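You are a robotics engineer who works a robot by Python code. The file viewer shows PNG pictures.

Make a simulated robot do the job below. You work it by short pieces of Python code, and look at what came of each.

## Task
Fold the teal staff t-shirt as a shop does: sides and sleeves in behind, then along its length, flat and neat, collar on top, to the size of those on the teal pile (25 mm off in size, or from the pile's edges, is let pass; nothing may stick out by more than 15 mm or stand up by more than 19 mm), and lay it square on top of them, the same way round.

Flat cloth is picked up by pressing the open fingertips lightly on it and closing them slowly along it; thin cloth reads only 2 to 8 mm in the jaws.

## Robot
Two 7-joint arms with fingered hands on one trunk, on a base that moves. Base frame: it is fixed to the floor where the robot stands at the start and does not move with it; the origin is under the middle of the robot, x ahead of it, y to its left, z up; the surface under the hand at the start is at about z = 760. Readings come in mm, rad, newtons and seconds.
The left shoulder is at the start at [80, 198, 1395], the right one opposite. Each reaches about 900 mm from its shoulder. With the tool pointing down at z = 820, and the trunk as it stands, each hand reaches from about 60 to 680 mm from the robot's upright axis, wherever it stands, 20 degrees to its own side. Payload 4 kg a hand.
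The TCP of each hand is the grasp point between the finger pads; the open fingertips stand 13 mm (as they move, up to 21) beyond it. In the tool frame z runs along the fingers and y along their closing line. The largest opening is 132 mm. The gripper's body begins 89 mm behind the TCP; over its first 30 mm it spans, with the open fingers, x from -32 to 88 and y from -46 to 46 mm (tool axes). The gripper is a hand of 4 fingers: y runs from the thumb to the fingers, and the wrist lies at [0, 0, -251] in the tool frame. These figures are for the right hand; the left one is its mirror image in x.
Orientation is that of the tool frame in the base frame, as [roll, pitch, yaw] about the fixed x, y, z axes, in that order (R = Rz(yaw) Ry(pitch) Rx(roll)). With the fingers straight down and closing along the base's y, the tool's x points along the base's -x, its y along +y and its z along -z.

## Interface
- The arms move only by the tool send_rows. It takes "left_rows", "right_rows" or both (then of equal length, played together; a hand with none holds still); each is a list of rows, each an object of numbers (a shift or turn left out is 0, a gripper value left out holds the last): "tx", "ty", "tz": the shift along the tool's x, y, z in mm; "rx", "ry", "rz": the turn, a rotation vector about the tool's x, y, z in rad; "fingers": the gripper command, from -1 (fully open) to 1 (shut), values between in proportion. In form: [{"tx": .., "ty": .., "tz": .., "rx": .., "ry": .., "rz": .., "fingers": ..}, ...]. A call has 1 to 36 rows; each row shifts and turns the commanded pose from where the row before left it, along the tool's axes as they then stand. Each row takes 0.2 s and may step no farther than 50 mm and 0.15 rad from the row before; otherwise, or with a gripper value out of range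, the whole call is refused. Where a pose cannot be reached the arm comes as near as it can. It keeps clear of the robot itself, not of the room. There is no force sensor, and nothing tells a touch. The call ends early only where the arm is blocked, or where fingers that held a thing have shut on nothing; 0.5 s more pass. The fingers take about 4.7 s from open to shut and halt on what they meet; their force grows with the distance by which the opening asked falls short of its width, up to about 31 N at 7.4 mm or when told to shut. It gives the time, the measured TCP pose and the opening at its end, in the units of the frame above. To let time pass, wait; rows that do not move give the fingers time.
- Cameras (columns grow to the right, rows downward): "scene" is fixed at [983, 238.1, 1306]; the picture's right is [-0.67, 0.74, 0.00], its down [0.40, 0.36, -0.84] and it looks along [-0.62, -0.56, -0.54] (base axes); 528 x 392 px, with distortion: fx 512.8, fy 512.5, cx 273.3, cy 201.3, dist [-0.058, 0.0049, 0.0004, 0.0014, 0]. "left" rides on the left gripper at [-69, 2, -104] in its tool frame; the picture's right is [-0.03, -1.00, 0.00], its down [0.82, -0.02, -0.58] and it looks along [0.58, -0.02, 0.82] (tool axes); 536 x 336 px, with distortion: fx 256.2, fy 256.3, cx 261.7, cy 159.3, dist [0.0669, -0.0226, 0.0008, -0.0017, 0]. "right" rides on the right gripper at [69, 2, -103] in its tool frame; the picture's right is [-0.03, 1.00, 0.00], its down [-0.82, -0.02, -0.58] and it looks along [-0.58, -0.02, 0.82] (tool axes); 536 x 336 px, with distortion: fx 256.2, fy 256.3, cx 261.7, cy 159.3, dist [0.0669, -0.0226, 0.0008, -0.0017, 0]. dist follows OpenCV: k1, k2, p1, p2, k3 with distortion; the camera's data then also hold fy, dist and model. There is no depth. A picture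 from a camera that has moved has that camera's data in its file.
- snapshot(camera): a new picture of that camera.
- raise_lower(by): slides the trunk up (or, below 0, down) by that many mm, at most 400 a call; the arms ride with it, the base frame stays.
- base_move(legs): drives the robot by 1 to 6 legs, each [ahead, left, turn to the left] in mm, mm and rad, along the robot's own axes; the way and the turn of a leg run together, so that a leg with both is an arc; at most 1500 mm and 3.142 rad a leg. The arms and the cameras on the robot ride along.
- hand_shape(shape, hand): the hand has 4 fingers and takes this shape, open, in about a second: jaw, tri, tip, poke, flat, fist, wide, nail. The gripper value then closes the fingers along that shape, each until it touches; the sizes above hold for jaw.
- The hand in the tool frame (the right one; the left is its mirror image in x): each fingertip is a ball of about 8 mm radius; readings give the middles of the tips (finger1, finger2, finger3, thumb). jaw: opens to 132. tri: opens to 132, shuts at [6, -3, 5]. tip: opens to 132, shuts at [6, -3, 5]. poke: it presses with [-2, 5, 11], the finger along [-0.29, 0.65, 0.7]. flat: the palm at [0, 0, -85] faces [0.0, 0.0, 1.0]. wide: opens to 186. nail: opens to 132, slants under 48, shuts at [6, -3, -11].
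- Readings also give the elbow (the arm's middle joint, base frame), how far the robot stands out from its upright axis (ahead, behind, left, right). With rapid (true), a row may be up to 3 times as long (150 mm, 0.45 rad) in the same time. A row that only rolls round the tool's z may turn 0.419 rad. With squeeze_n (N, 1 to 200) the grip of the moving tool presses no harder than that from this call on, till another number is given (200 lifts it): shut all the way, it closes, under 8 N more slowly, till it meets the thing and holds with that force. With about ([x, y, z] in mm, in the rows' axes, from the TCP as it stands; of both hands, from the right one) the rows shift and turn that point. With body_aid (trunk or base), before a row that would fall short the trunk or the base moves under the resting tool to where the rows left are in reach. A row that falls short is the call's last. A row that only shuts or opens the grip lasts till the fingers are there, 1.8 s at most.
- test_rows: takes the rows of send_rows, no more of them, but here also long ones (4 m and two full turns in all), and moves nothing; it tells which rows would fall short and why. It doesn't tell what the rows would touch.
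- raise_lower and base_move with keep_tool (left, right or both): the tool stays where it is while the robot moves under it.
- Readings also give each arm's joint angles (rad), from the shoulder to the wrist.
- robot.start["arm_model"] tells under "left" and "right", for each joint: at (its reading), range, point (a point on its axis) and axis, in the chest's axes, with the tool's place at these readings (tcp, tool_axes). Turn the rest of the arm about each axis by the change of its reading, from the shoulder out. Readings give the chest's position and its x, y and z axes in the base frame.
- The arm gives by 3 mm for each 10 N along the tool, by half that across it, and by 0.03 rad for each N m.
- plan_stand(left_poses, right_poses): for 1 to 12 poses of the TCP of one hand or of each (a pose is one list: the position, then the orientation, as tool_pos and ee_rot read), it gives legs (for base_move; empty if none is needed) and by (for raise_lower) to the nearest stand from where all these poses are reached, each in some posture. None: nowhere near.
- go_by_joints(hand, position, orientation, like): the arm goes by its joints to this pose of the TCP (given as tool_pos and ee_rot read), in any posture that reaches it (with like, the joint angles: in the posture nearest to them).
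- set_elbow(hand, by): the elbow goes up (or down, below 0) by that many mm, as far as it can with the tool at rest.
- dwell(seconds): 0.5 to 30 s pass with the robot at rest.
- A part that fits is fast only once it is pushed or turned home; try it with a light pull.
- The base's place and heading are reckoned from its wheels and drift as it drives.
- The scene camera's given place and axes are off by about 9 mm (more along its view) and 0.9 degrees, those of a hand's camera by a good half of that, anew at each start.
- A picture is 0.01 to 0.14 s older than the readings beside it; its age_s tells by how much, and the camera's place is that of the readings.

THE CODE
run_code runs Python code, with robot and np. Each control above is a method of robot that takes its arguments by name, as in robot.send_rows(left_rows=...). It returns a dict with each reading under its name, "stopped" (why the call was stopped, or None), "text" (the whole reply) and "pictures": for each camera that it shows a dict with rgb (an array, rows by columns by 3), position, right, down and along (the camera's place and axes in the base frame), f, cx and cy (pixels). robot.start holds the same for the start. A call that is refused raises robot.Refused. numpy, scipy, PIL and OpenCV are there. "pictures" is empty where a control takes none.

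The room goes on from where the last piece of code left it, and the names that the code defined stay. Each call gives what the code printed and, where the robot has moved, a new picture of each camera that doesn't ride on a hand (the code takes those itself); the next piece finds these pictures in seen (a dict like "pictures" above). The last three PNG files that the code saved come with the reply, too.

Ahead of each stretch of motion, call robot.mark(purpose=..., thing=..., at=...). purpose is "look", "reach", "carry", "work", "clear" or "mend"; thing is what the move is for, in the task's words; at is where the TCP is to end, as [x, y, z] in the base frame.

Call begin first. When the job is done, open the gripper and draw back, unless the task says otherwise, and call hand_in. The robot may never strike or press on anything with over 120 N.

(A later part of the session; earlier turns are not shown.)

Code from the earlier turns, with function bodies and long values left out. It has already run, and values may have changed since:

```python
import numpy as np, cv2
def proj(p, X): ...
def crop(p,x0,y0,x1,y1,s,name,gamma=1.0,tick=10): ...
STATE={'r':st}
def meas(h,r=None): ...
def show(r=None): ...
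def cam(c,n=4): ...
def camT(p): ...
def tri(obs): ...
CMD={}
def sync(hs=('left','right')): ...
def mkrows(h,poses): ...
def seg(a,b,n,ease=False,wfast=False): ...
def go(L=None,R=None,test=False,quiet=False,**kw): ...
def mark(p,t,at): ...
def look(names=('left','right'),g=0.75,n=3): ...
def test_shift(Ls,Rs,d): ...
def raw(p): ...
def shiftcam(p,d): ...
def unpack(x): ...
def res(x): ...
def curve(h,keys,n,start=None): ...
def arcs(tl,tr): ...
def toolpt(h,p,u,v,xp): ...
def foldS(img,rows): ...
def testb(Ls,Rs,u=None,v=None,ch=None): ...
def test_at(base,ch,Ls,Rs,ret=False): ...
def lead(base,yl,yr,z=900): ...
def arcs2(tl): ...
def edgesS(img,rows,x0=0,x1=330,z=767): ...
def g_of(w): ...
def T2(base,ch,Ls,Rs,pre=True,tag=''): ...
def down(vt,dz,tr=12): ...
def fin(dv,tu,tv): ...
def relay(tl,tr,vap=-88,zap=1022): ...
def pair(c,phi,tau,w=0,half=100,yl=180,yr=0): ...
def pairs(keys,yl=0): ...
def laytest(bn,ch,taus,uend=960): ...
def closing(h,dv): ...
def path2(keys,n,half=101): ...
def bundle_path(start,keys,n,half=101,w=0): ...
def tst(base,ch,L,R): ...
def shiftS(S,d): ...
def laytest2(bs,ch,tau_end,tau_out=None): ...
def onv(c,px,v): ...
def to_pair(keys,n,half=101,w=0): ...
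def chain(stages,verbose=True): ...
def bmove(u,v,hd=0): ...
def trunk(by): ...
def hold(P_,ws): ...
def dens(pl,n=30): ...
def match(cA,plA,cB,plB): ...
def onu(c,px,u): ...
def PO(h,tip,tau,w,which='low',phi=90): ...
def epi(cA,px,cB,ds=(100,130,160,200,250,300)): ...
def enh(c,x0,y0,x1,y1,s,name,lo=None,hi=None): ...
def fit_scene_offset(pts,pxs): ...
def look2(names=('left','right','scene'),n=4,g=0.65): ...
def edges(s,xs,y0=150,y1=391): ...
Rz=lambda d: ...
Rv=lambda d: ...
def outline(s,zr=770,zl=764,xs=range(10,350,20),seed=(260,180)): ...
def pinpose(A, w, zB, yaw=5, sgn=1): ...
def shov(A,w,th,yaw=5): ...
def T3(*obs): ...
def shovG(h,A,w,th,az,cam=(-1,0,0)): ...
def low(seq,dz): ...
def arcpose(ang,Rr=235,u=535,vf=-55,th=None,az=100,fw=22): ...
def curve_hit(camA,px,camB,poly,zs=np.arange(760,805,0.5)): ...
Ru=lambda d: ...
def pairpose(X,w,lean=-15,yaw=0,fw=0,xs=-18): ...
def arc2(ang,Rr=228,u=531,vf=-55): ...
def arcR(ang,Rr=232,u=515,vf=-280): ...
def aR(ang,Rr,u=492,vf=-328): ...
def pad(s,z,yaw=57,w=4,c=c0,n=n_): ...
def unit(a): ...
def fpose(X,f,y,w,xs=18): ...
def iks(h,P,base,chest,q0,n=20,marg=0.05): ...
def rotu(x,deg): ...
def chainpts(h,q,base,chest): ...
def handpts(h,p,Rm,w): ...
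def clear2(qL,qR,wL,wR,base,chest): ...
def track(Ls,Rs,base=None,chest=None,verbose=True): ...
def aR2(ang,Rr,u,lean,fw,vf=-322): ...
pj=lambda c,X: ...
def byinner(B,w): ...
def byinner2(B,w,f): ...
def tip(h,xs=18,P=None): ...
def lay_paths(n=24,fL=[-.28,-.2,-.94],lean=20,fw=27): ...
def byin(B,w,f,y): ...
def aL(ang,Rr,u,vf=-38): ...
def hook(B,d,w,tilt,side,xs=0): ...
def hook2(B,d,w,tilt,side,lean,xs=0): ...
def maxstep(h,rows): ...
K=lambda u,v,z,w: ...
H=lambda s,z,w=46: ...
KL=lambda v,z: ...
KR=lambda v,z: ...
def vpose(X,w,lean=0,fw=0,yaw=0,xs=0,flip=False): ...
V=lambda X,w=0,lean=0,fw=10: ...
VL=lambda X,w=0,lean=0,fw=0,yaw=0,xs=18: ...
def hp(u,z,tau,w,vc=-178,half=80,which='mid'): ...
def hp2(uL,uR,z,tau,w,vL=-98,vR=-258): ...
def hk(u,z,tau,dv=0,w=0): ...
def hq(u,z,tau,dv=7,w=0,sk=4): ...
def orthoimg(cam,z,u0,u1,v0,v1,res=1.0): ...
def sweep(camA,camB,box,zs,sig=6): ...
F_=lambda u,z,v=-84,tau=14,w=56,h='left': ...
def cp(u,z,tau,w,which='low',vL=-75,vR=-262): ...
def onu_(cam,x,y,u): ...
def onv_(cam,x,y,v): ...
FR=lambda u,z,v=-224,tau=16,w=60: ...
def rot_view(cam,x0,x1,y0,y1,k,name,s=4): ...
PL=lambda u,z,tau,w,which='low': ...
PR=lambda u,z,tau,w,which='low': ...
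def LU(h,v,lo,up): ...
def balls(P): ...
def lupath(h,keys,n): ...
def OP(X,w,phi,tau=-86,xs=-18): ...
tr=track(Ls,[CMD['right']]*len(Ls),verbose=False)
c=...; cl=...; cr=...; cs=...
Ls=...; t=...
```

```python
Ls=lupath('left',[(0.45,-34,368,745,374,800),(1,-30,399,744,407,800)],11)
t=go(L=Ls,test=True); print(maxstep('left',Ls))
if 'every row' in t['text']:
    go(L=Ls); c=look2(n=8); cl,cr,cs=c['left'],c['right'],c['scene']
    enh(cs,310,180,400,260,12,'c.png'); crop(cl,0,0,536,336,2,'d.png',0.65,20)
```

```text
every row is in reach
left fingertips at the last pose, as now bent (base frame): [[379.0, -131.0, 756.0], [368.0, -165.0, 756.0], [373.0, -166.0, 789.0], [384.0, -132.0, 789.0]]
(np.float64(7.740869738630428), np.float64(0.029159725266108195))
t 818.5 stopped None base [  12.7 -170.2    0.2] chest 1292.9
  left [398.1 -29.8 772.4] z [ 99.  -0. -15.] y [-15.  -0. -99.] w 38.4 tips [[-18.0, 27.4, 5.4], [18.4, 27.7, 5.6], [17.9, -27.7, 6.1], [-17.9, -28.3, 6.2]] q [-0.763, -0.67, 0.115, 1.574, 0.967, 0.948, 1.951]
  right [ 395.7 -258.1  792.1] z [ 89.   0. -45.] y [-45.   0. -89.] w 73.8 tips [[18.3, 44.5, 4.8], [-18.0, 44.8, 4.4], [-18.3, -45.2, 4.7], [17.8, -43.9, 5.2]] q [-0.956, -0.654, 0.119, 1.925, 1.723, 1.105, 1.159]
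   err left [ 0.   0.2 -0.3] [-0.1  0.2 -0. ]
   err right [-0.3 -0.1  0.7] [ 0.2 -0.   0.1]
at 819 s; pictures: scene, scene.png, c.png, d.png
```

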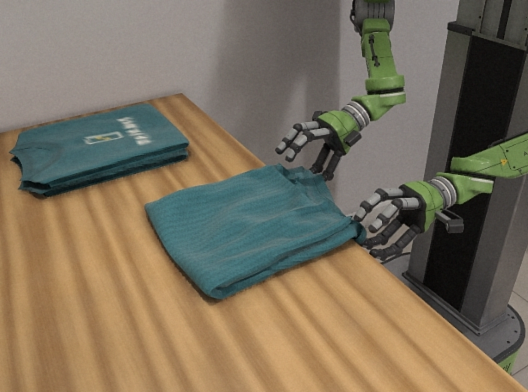

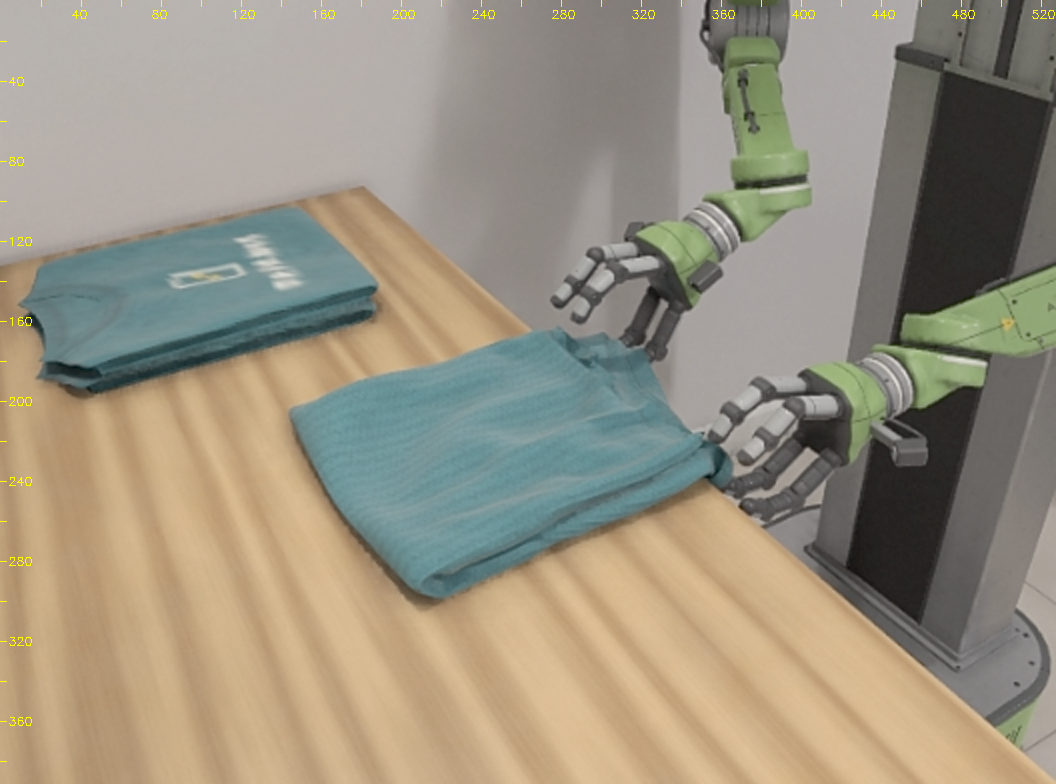

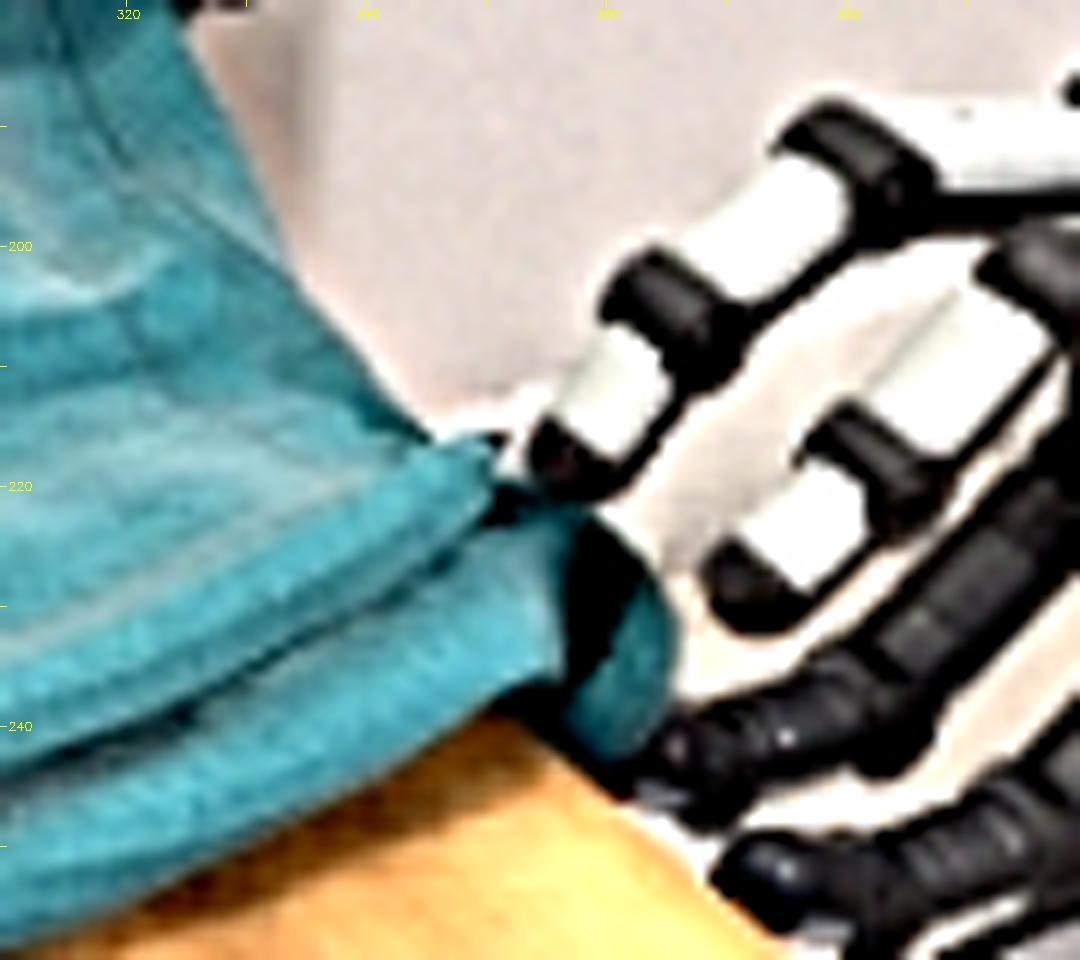

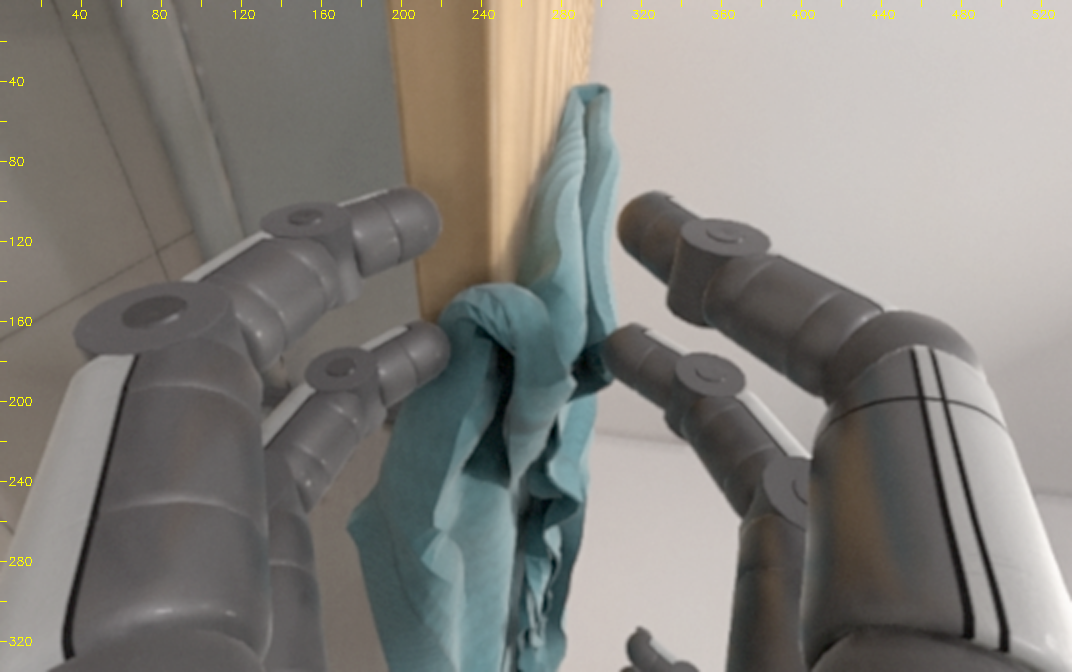

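```python
Ls=lupath('left',[(0.3,-30,400,750,409,780),(0.4,-30,398,751,405,779),(0.6,-30,386,753,390,781),(1,-29,350,754,353,782)],24)
t=go(L=Ls,test=True); print(maxstep('left',Ls))
if 'every row' in t['text']:
    go(L=Ls[:19]); c=look2(n=8); cl,cr,cs=c['left'],c['right'],c['scene']
    enh(cs,310,180,400,260,12,'c.png'); crop(cl,0,0,536,336,2,'d.png',0.65,20)
```

```text
every row is in reach
left fingertips at the last pose, as now bent (base frame): [[331.0, -114.0, 740.0], [320.0, -149.0, 740.0], [326.0, -151.0, 796.0], [336.0, -116.0, 796.0]]
(np.float64(4.38995861755233), np.float64(0.028713116417028145))
t 823.4 stopped None base [  12.7 -170.2    0.2] chest 1292.9
  left [367.5 -29.4 767.4] z [ 99.  -0. -10.] y [-10.   0. -99.] w 12.6 tips [[-18.1, 14.1, 4.5], [18.0, 14.1, 6.2], [17.8, -14.4, 5.4], [-18.1, -14.3, 5.0]] q [-1.134, -0.674, 0.091, 1.524, 1.0, 1.363, 1.829]
  right [ 395.8 -257.9  792. ] z [ 89.   0. -45.] y [-45.   0. -89.] w 73.8 tips [[18.3, 44.5, 4.8], [-18.0, 44.8, 4.4], [-18.3, -45.2, 4.7], [17.8, -43.9, 5.2]] q [-0.956, -0.654, 0.119, 1.925, 1.723, 1.105, 1.159]
   err left [ 0.4  0.4 -0.8] [ 0.   0.4 -0.2]
   err right [-0.2  0.1  0.6] [ 0.2 -0.   0.1]
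at 823 s; pictures: scene, scene.png, c.png, d.png
```

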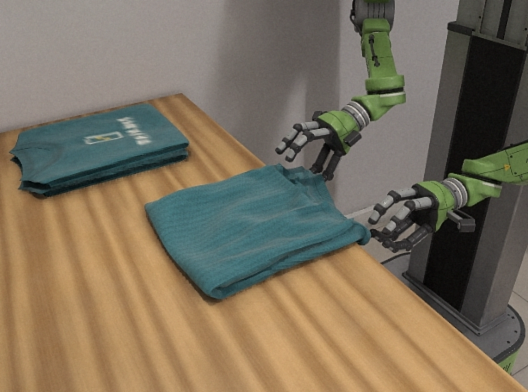

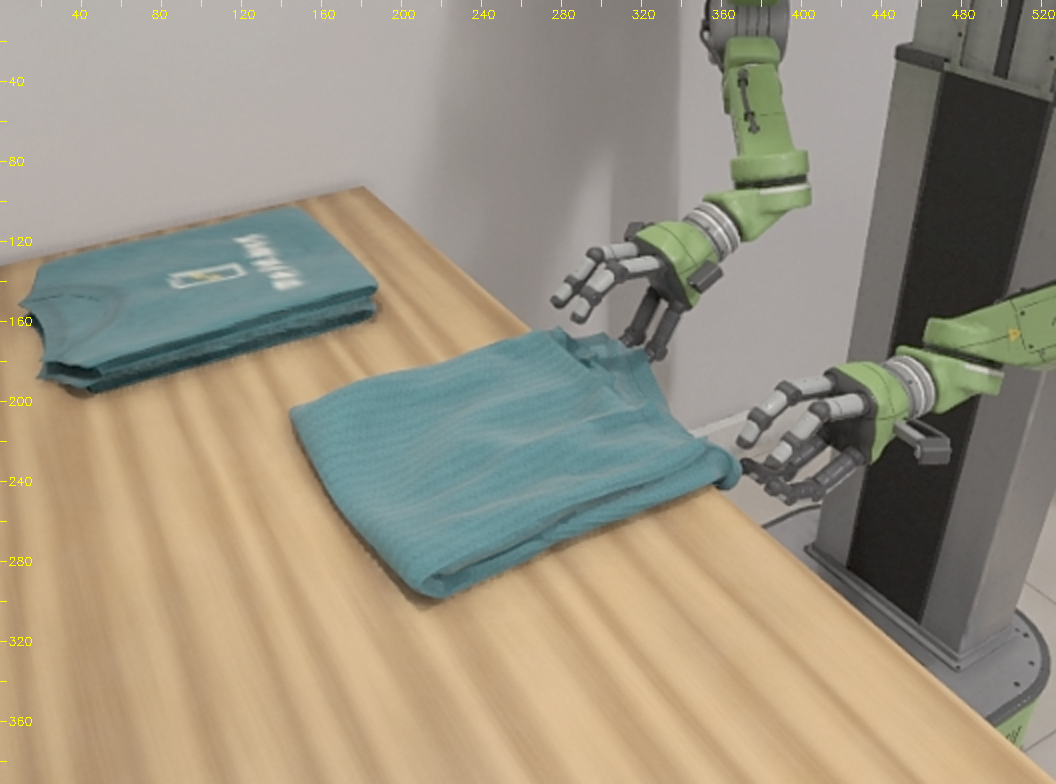

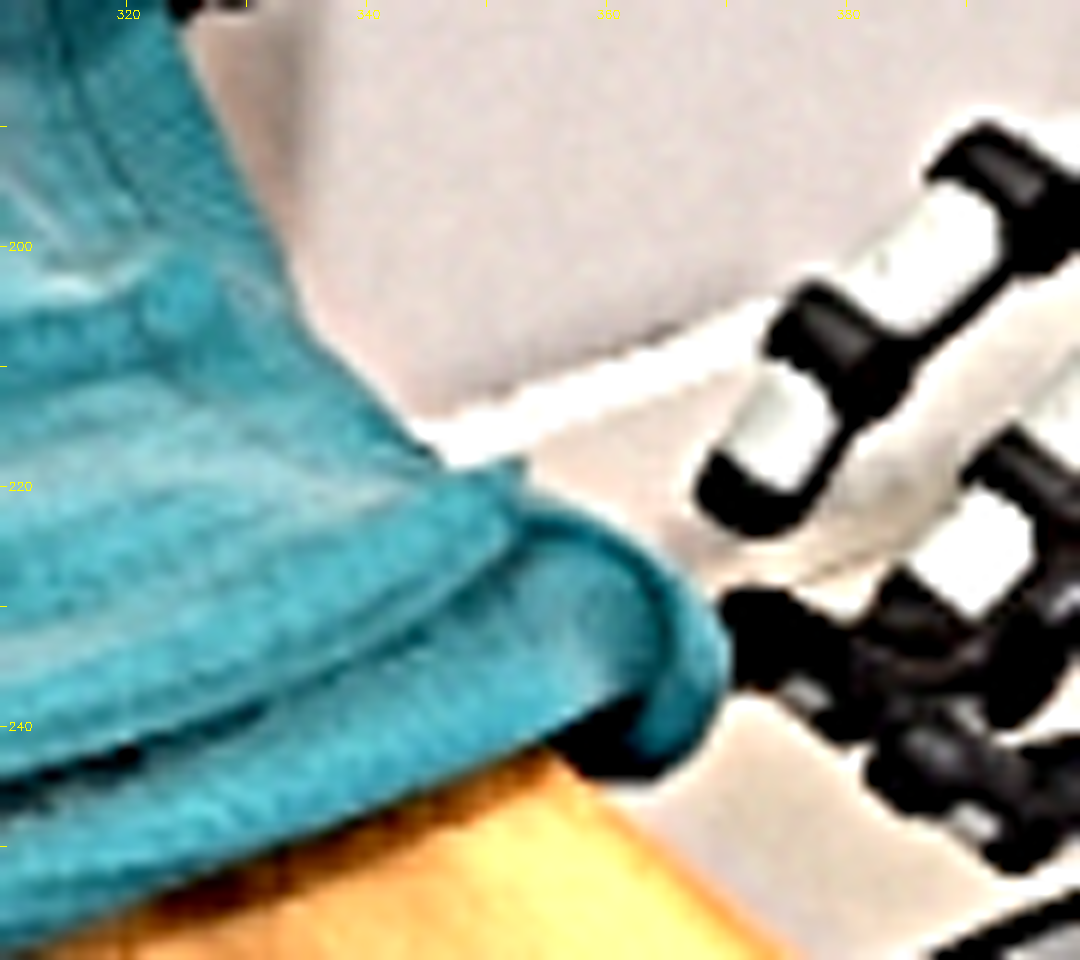

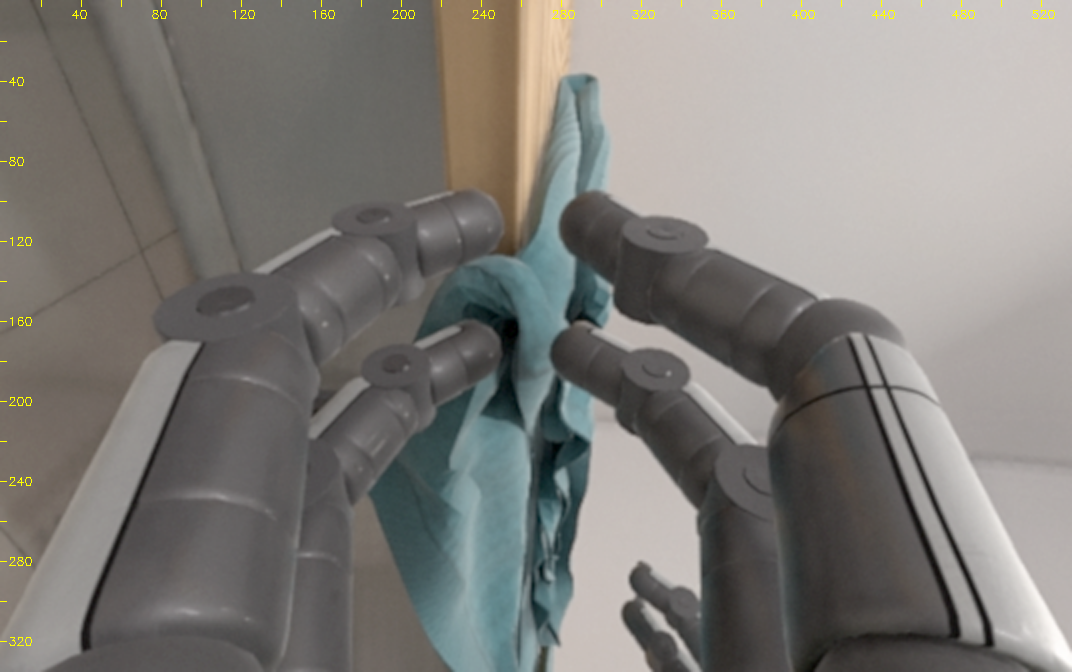

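```python
c=look2(n=12); cl,cr,cs=c['left'],c['right'],c['scene']
lo,up=balls(CMD['left'])
for P_ in (lo,up): print(P_,np.round(proj(cs,P_+[0,18,0]),1),np.round(proj(cs,P_-[0,18,0]),1))
print(cl['position'])
for p in [(248,127),(228,132),(270,145),(275,170),(212,152),(258,124),(245,145)]: print(p,[onu_(cl,*p,u).round().tolist() for u in (380,390,400,410)])
for p in [(370,235),(365,235),(365,242),(362,225),(355,222),(358,238)]: print(p,[onv_(cs,p[0],p[1]+2,v).round().tolist() for v in (-25,-35,-45,-55)])
rot_view(cl,170,330,90,290,1,'a.png',5.4); enh(cr,200,200,420,336,5,'b.png')
```

```text
[371. -30. 754.] [387.4 248.7] [373.9 237.6]
[373. -30. 782.] [388.4 235.8] [374.6 224.9]
[265.4  38.5 774.6]
(248, 127) [[380.0, -24.0, 757.0], [390.0, -29.0, 755.0], [400.0, -35.0, 754.0], [410.0, -40.0, 752.0]]
(228, 132) [[380.0, -28.0, 746.0], [390.0, -33.0, 744.0], [400.0, -39.0, 741.0], [410.0, -45.0, 739.0]]
(270, 145) [[380.0, -34.0, 769.0], [390.0, -40.0, 768.0], [400.0, -46.0, 767.0], [410.0, -53.0, 767.0]]
(275, 170) [[380.0, -50.0, 772.0], [390.0, -58.0, 772.0], [400.0, -65.0, 772.0], [410.0, -73.0, 771.0]]
(212, 152) [[380.0, -41.0, 737.0], [390.0, -48.0, 733.0], [400.0, -55.0, 730.0], [410.0, -62.0, 727.0]]
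(258, 124) [[380.0, -22.0, 762.0], [390.0, -27.0, 761.0], [400.0, -32.0, 760.0], [410.0, -38.0, 759.0]]
(245, 145) [[380.0, -35.0, 755.0], [390.0, -41.0, 753.0], [400.0, -48.0, 752.0], [410.0, -54.0, 750.0]]
(370, 235) [[401.0, -25.0, 782.0], [392.0, -35.0, 772.0], [383.0, -45.0, 762.0], [374.0, -55.0, 752.0]]
(365, 235) [[412.0, -25.0, 786.0], [403.0, -35.0, 776.0], [394.0, -45.0, 766.0], [385.0, -55.0, 756.0]]
(365, 242) [[411.0, -25.0, 771.0], [402.0, -35.0, 761.0], [393.0, -45.0, 750.0], [383.0, -55.0, 740.0]]
(362, 225) [[421.0, -25.0, 810.0], [412.0, -35.0, 800.0], [404.0, -45.0, 791.0], [395.0, -55.0, 781.0]]
(355, 222) [[436.0, -25.0, 821.0], [428.0, -35.0, 812.0], [419.0, -45.0, 803.0], [411.0, -55.0, 793.0]]
(358, 238) [[427.0, -25.0, 786.0], [418.0, -35.0, 776.0], [409.0, -45.0, 766.0], [401.0, -55.0, 756.0]]
at 823 s; pictures: scene.png, a.png, b.png
```

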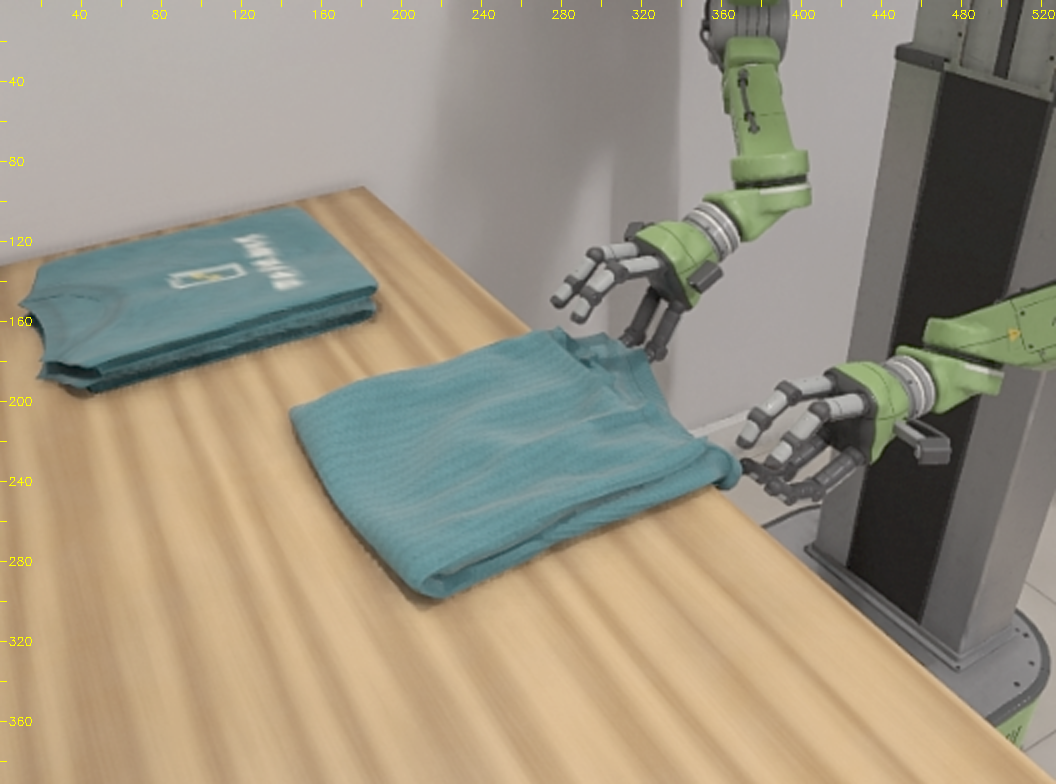

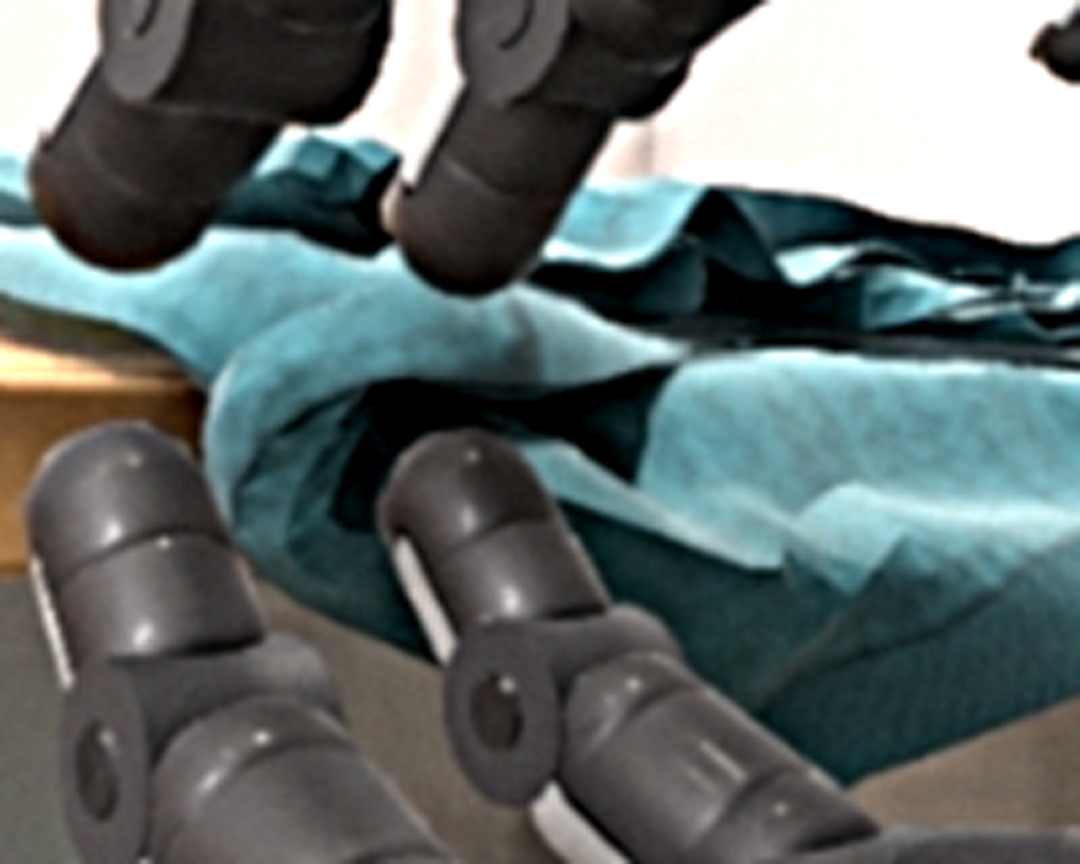

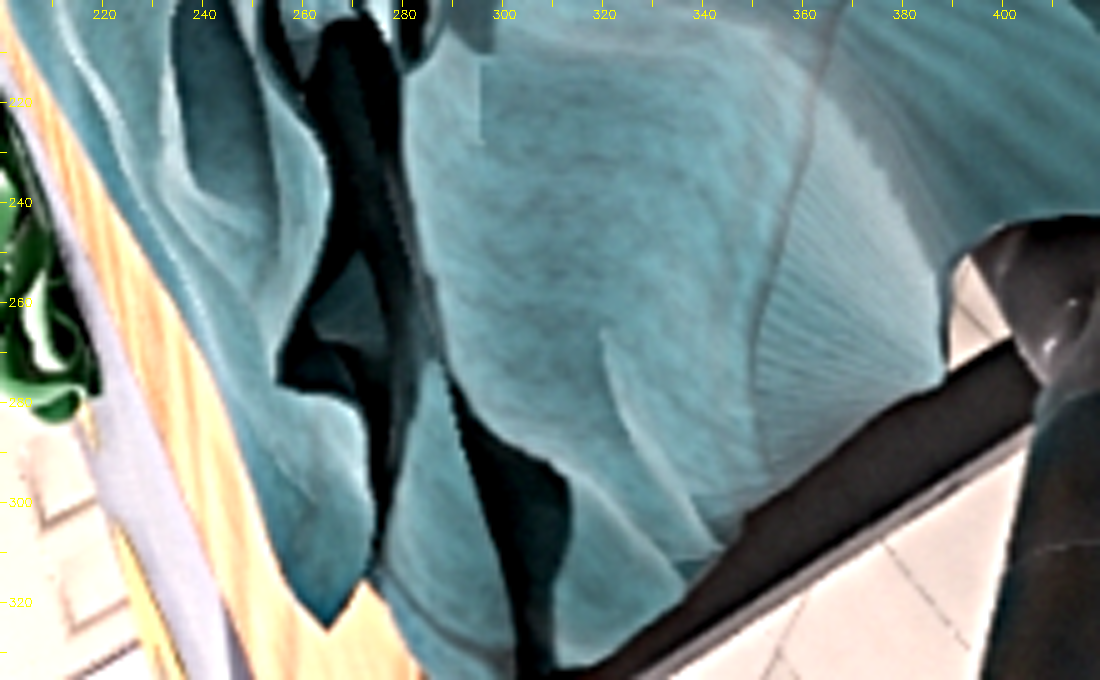

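```python
Ls=lupath('left',[(0.3,-18,374,730,378,784),(0.55,-17,395,727,400,784),(0.8,-18,396,741,400,770),(1,-18,396,748,398,764.2)],20)
Ls+=[(Ls[-1][0],Ls[-1][1],0)]*2
t=go(L=Ls,test=True); print(maxstep('left',Ls))
if 'every row' in t['text']:
    go(L=Ls); c=look2(n=8); cl,cr,cs=c['left'],c['right'],c['scene']
    enh(cs,310,190,400,270,12,'c.png'); crop(cl,0,0,536,336,2,'d.png',0.65,20)
```

```text
every row is in reach
left fingertips at the last pose, as now bent (base frame): [[378.0, -118.0, 743.0], [367.0, -152.0, 743.0], [370.0, -153.0, 770.0], [381.0, -119.0, 770.0]]
(np.float64(6.04954949344065), np.float64(0.03397406638065963))
t 828.3 stopped None base [  12.7 -170.2    0.2] chest 1292.9
  left [392.1 -18.3 756.4] z [ 99.  -0. -12.] y [-12.  -0. -99.] w 0.0 tips [[-17.4, 6.5, 7.3], [17.9, 7.7, 6.5], [17.9, -9.4, 6.5], [-18.4, -4.3, 6.8]] q [-0.702, -0.642, 0.082, 1.499, 0.819, 0.948, 2.1]
  right [ 395.6 -258.   792.1] z [ 89.   0. -45.] y [-45.   0. -89.] w 73.8 tips [[18.3, 44.5, 4.8], [-18.0, 44.8, 4.4], [-18.3, -45.2, 4.7], [17.8, -43.9, 5.2]] q [-0.956, -0.654, 0.119, 1.925, 1.723, 1.105, 1.159]
   err left [ 0.1 -0.3 -0.3] [-0.2  0.1 -0.1]
   err right [-0.3 -0.   0.7] [ 0.2 -0.   0.1]
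at 832 s; pictures: scene, scene.png, c.png, d.png
```

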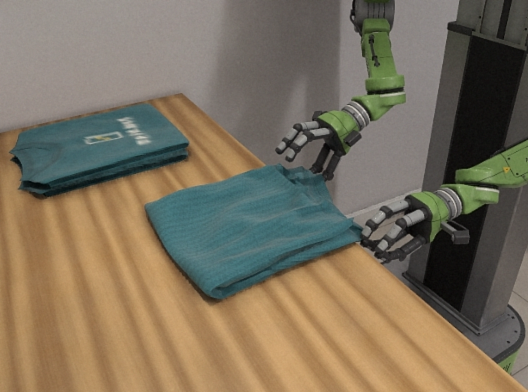

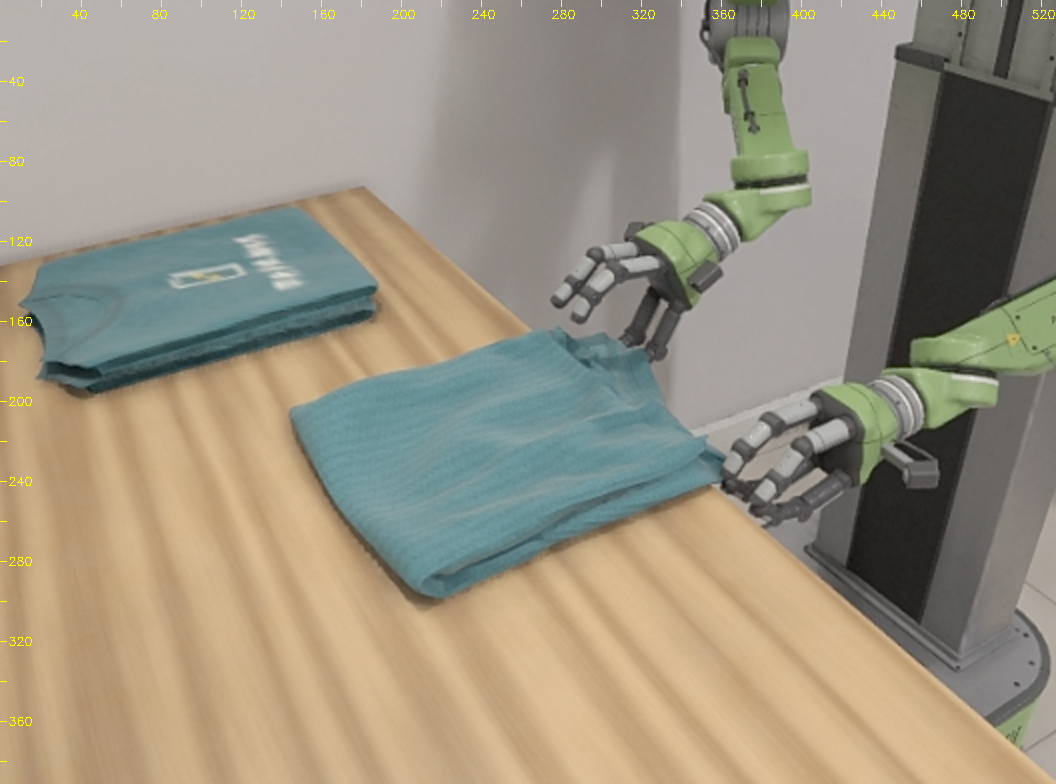

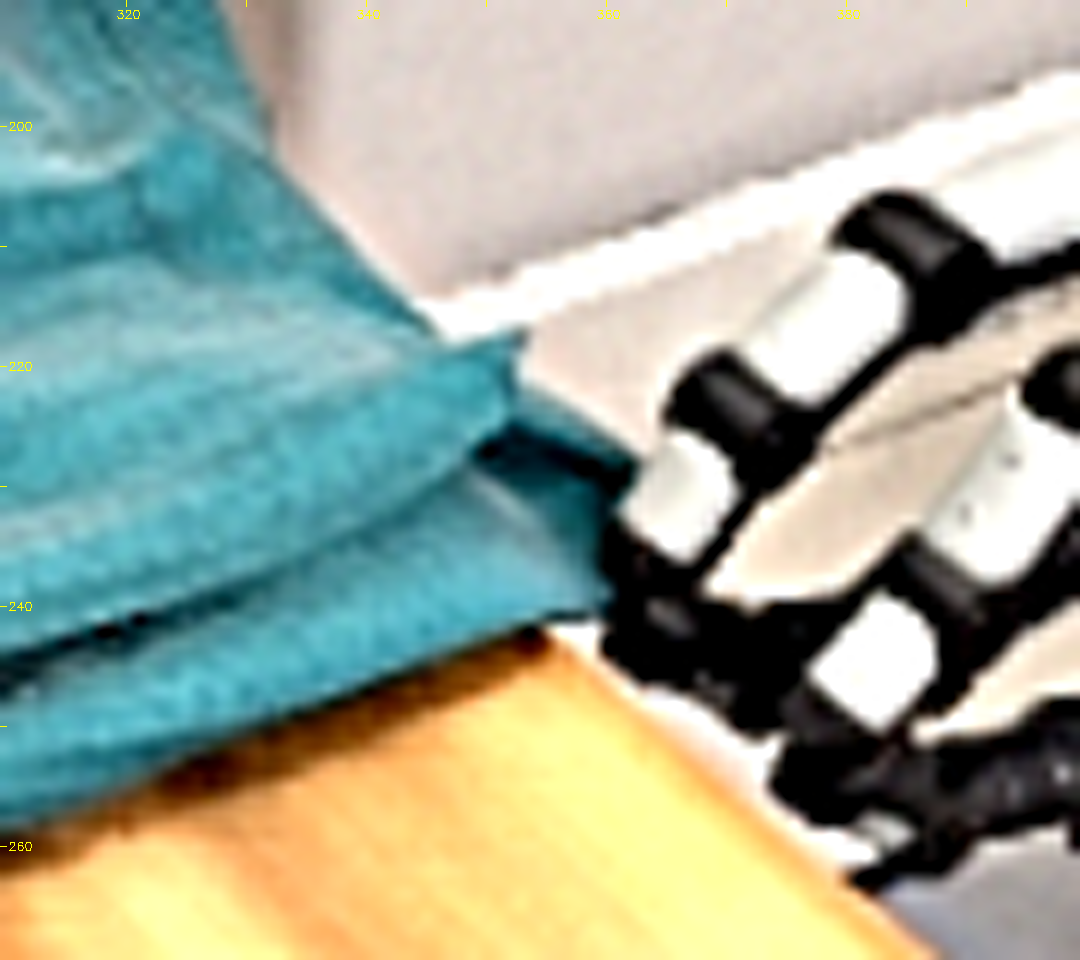

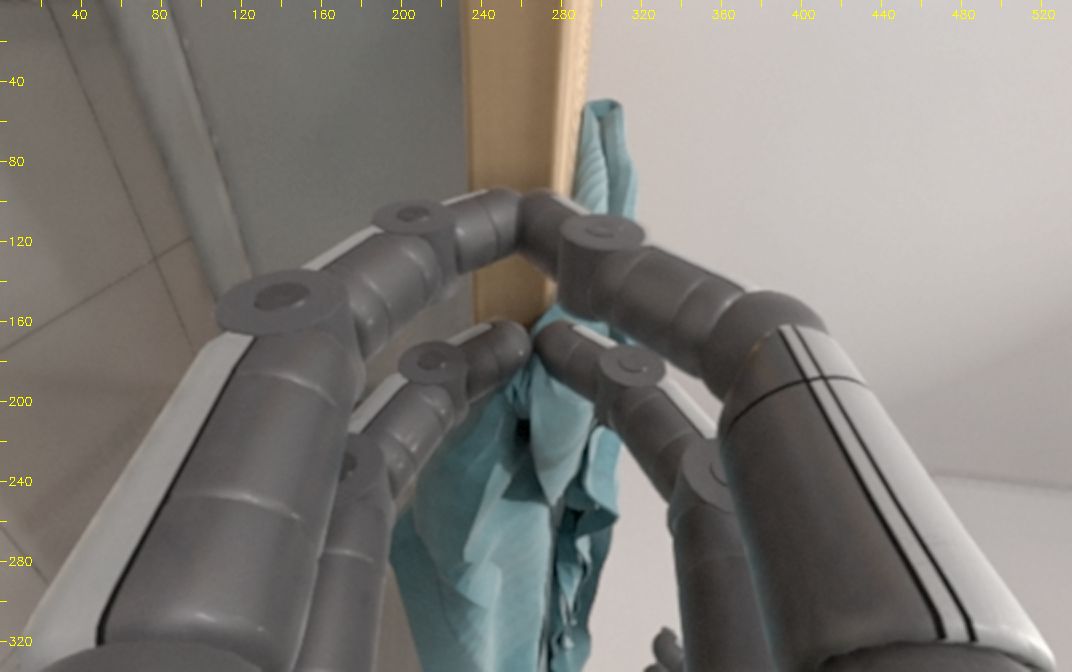

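```python
P=CMD['left']; Ls=seg(P,(P[0]+[-22,0,6],P[1],0),6)
go(L=Ls); c=look2(n=8); cl,cr,cs=c['left'],c['right'],c['scene']
enh(cs,310,190,400,270,12,'c.png'); crop(cl,0,0,536,336,2,'d.png',0.65,20)
```

```text
t 837.4 stopped None base [  12.7 -170.2    0.2] chest 1292.9
  left [369.7 -18.1 763. ] z [ 99.  -0. -13.] y [-13.  -0. -99.] w 0.0 tips [[-17.4, 6.5, 7.3], [18.0, 6.3, 7.2], [17.9, -9.4, 6.5], [-18.5, -1.8, 4.6]] q [-0.99, -0.696, 0.096, 1.534, 0.972, 1.211, 1.915]
  right [ 395.8 -257.9  792.1] z [ 89.   0. -45.] y [-45.   0. -89.] w 73.8 tips [[18.3, 44.5, 4.8], [-18.0, 44.8, 4.4], [-18.3, -45.2, 4.7], [17.8, -43.9, 5.2]] q [-0.956, -0.654, 0.119, 1.925, 1.723, 1.105, 1.159]
   err left [-0.3 -0.1  0.3] [-0.1  0.2 -0. ]
   err right [-0.2  0.1  0.7] [ 0.2 -0.   0.1]
at 841 s; pictures: scene, scene.png, c.png, d.png
```

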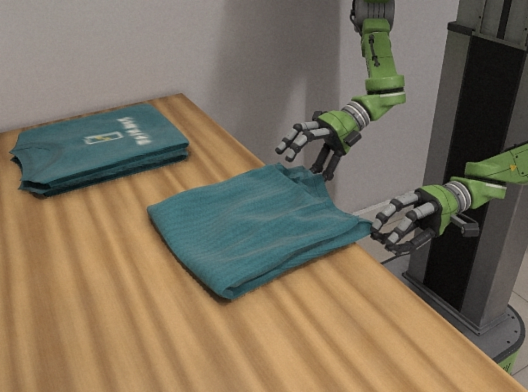

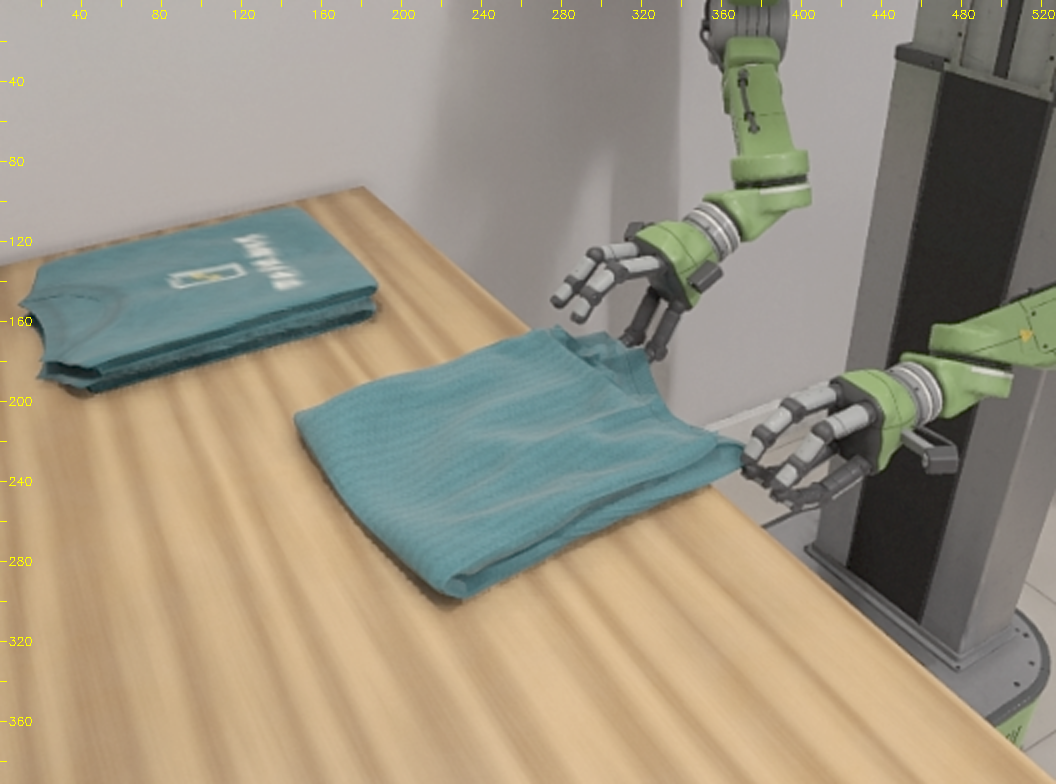

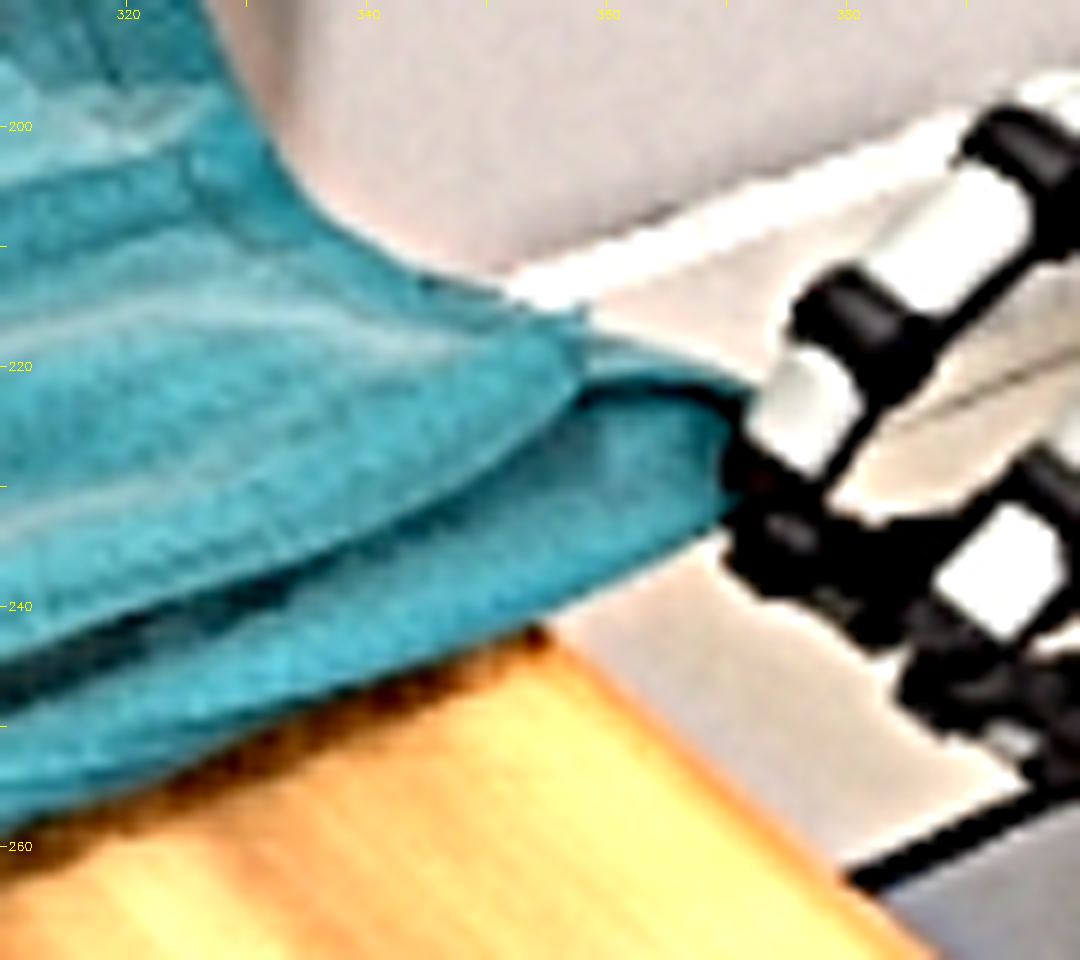

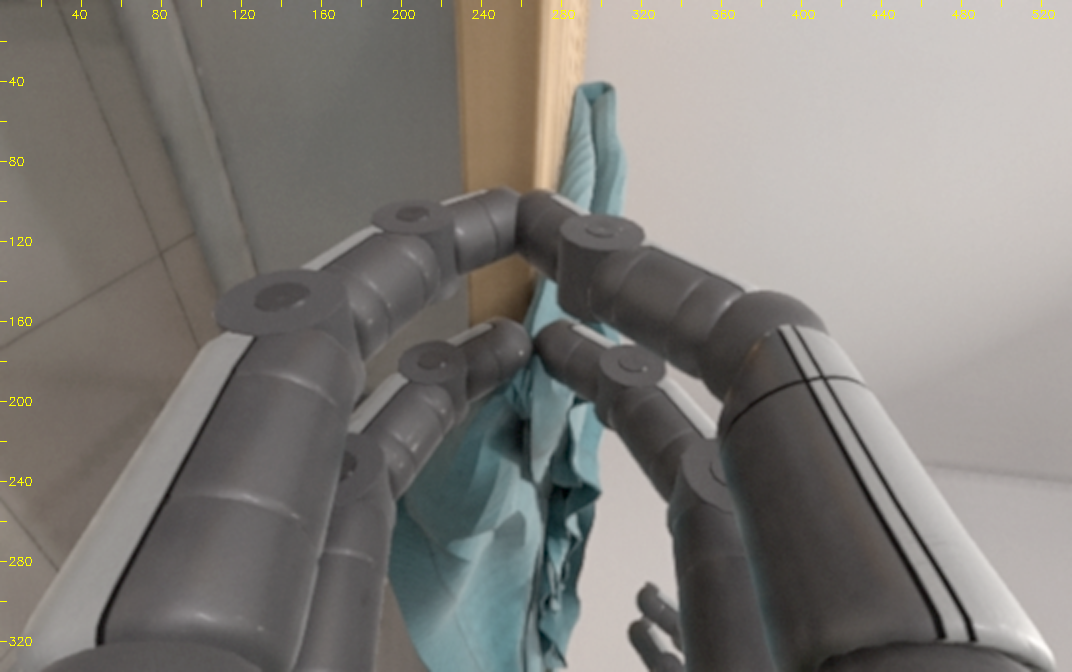

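```python
mark('mend','teal staff t-shirt: hold the packet',[455,-85,790])
A0=PR(322,742,-60,74); A1=PO('right',[345,-235,835],-42,50,'mid'); A2=PO('right',[445,-100,835],-12,24,'mid'); A3=PO('right',[452,-84,800],-8,22,'mid'); A4=PO('right',[452,-84,784],-8,22,'mid')
Rs=seg(CMD['right'],A0,5)+curve('right',[(0.35,*A1),(0.8,*A2),(1,*A3)],18,start=A0)+seg(A3,A4,4)
t=go(R=Rs,test=True); tr=track([CMD['left']]*len(Rs),Rs,verbose=False); print([int(x[4][0]) for x in tr],maxstep('right',Rs))
print([balls(P)[0][[0,2]].tolist() for P in Rs[::2]])
if 'every row' in t['text'] and min(x[4][0] for x in tr)>10:
    go(R=Rs); c=look2(n=6); cl,cr,cs=c['left'],c['right'],c['scene']
```

```text
every row is in reach
right fingertips at the last pose, as now bent (base frame): [[359.0, -218.0, 778.0], [369.0, -184.0, 778.0], [455.0, -211.0, 790.0], [444.0, -245.0, 790.0]]
[148, 146, 145, 145, 143, 149, 155, 154, 152, 150, 147, 142, 134, 122, 102, 84, 72, 64, 62, 61, 56, 49, 44, 41, 39, 36, 34] (np.float64(28.2721013840191), np.float64(0.06464182414793838))
[[368.0, 748.0], [345.0, 745.0], [322.0, 742.0], [320.0, 772.0], [320.0, 797.0], [320.0, 812.0], [331.0, 817.0], [362.0, 822.0], [398.0, 827.0], [423.0, 830.0], [430.0, 822.0], [433.0, 797.0], [433.0, 789.0], [433.0, 781.0]]
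t 847.9 stopped None base [  12.7 -170.2    0.2] chest 1292.9
  left [370.3 -17.4 762.6] z [ 99.  -0. -13.] y [-13.  -0. -99.] w 0.0 tips [[-17.4, 6.5, 7.3], [18.0, 6.3, 7.2], [17.9, -9.4, 6.5], [-18.5, -1.8, 4.6]] q [-0.99, -0.696, 0.096, 1.534, 0.972, 1.211, 1.915]
  right [451.9 -83.6 789.3] z [ 14.  -0. -99.] y [-99.   0. -14.] w 23.1 tips [[17.5, 19.2, 4.7], [-17.7, 19.0, 5.4], [-18.5, -20.2, 4.6], [17.4, -20.0, 5.8]] q [-0.723, 0.075, 0.442, 1.307, 2.314, 2.128, -0.024]
   err left [ 0.3  0.6 -0.1] [-0.2  0.2 -0. ]
   err right [0.6 0.4 0.3] [-0.1 -0.1 -0.1]
at 851 s; pictures: scene, left.png, right.png, scene.png
```

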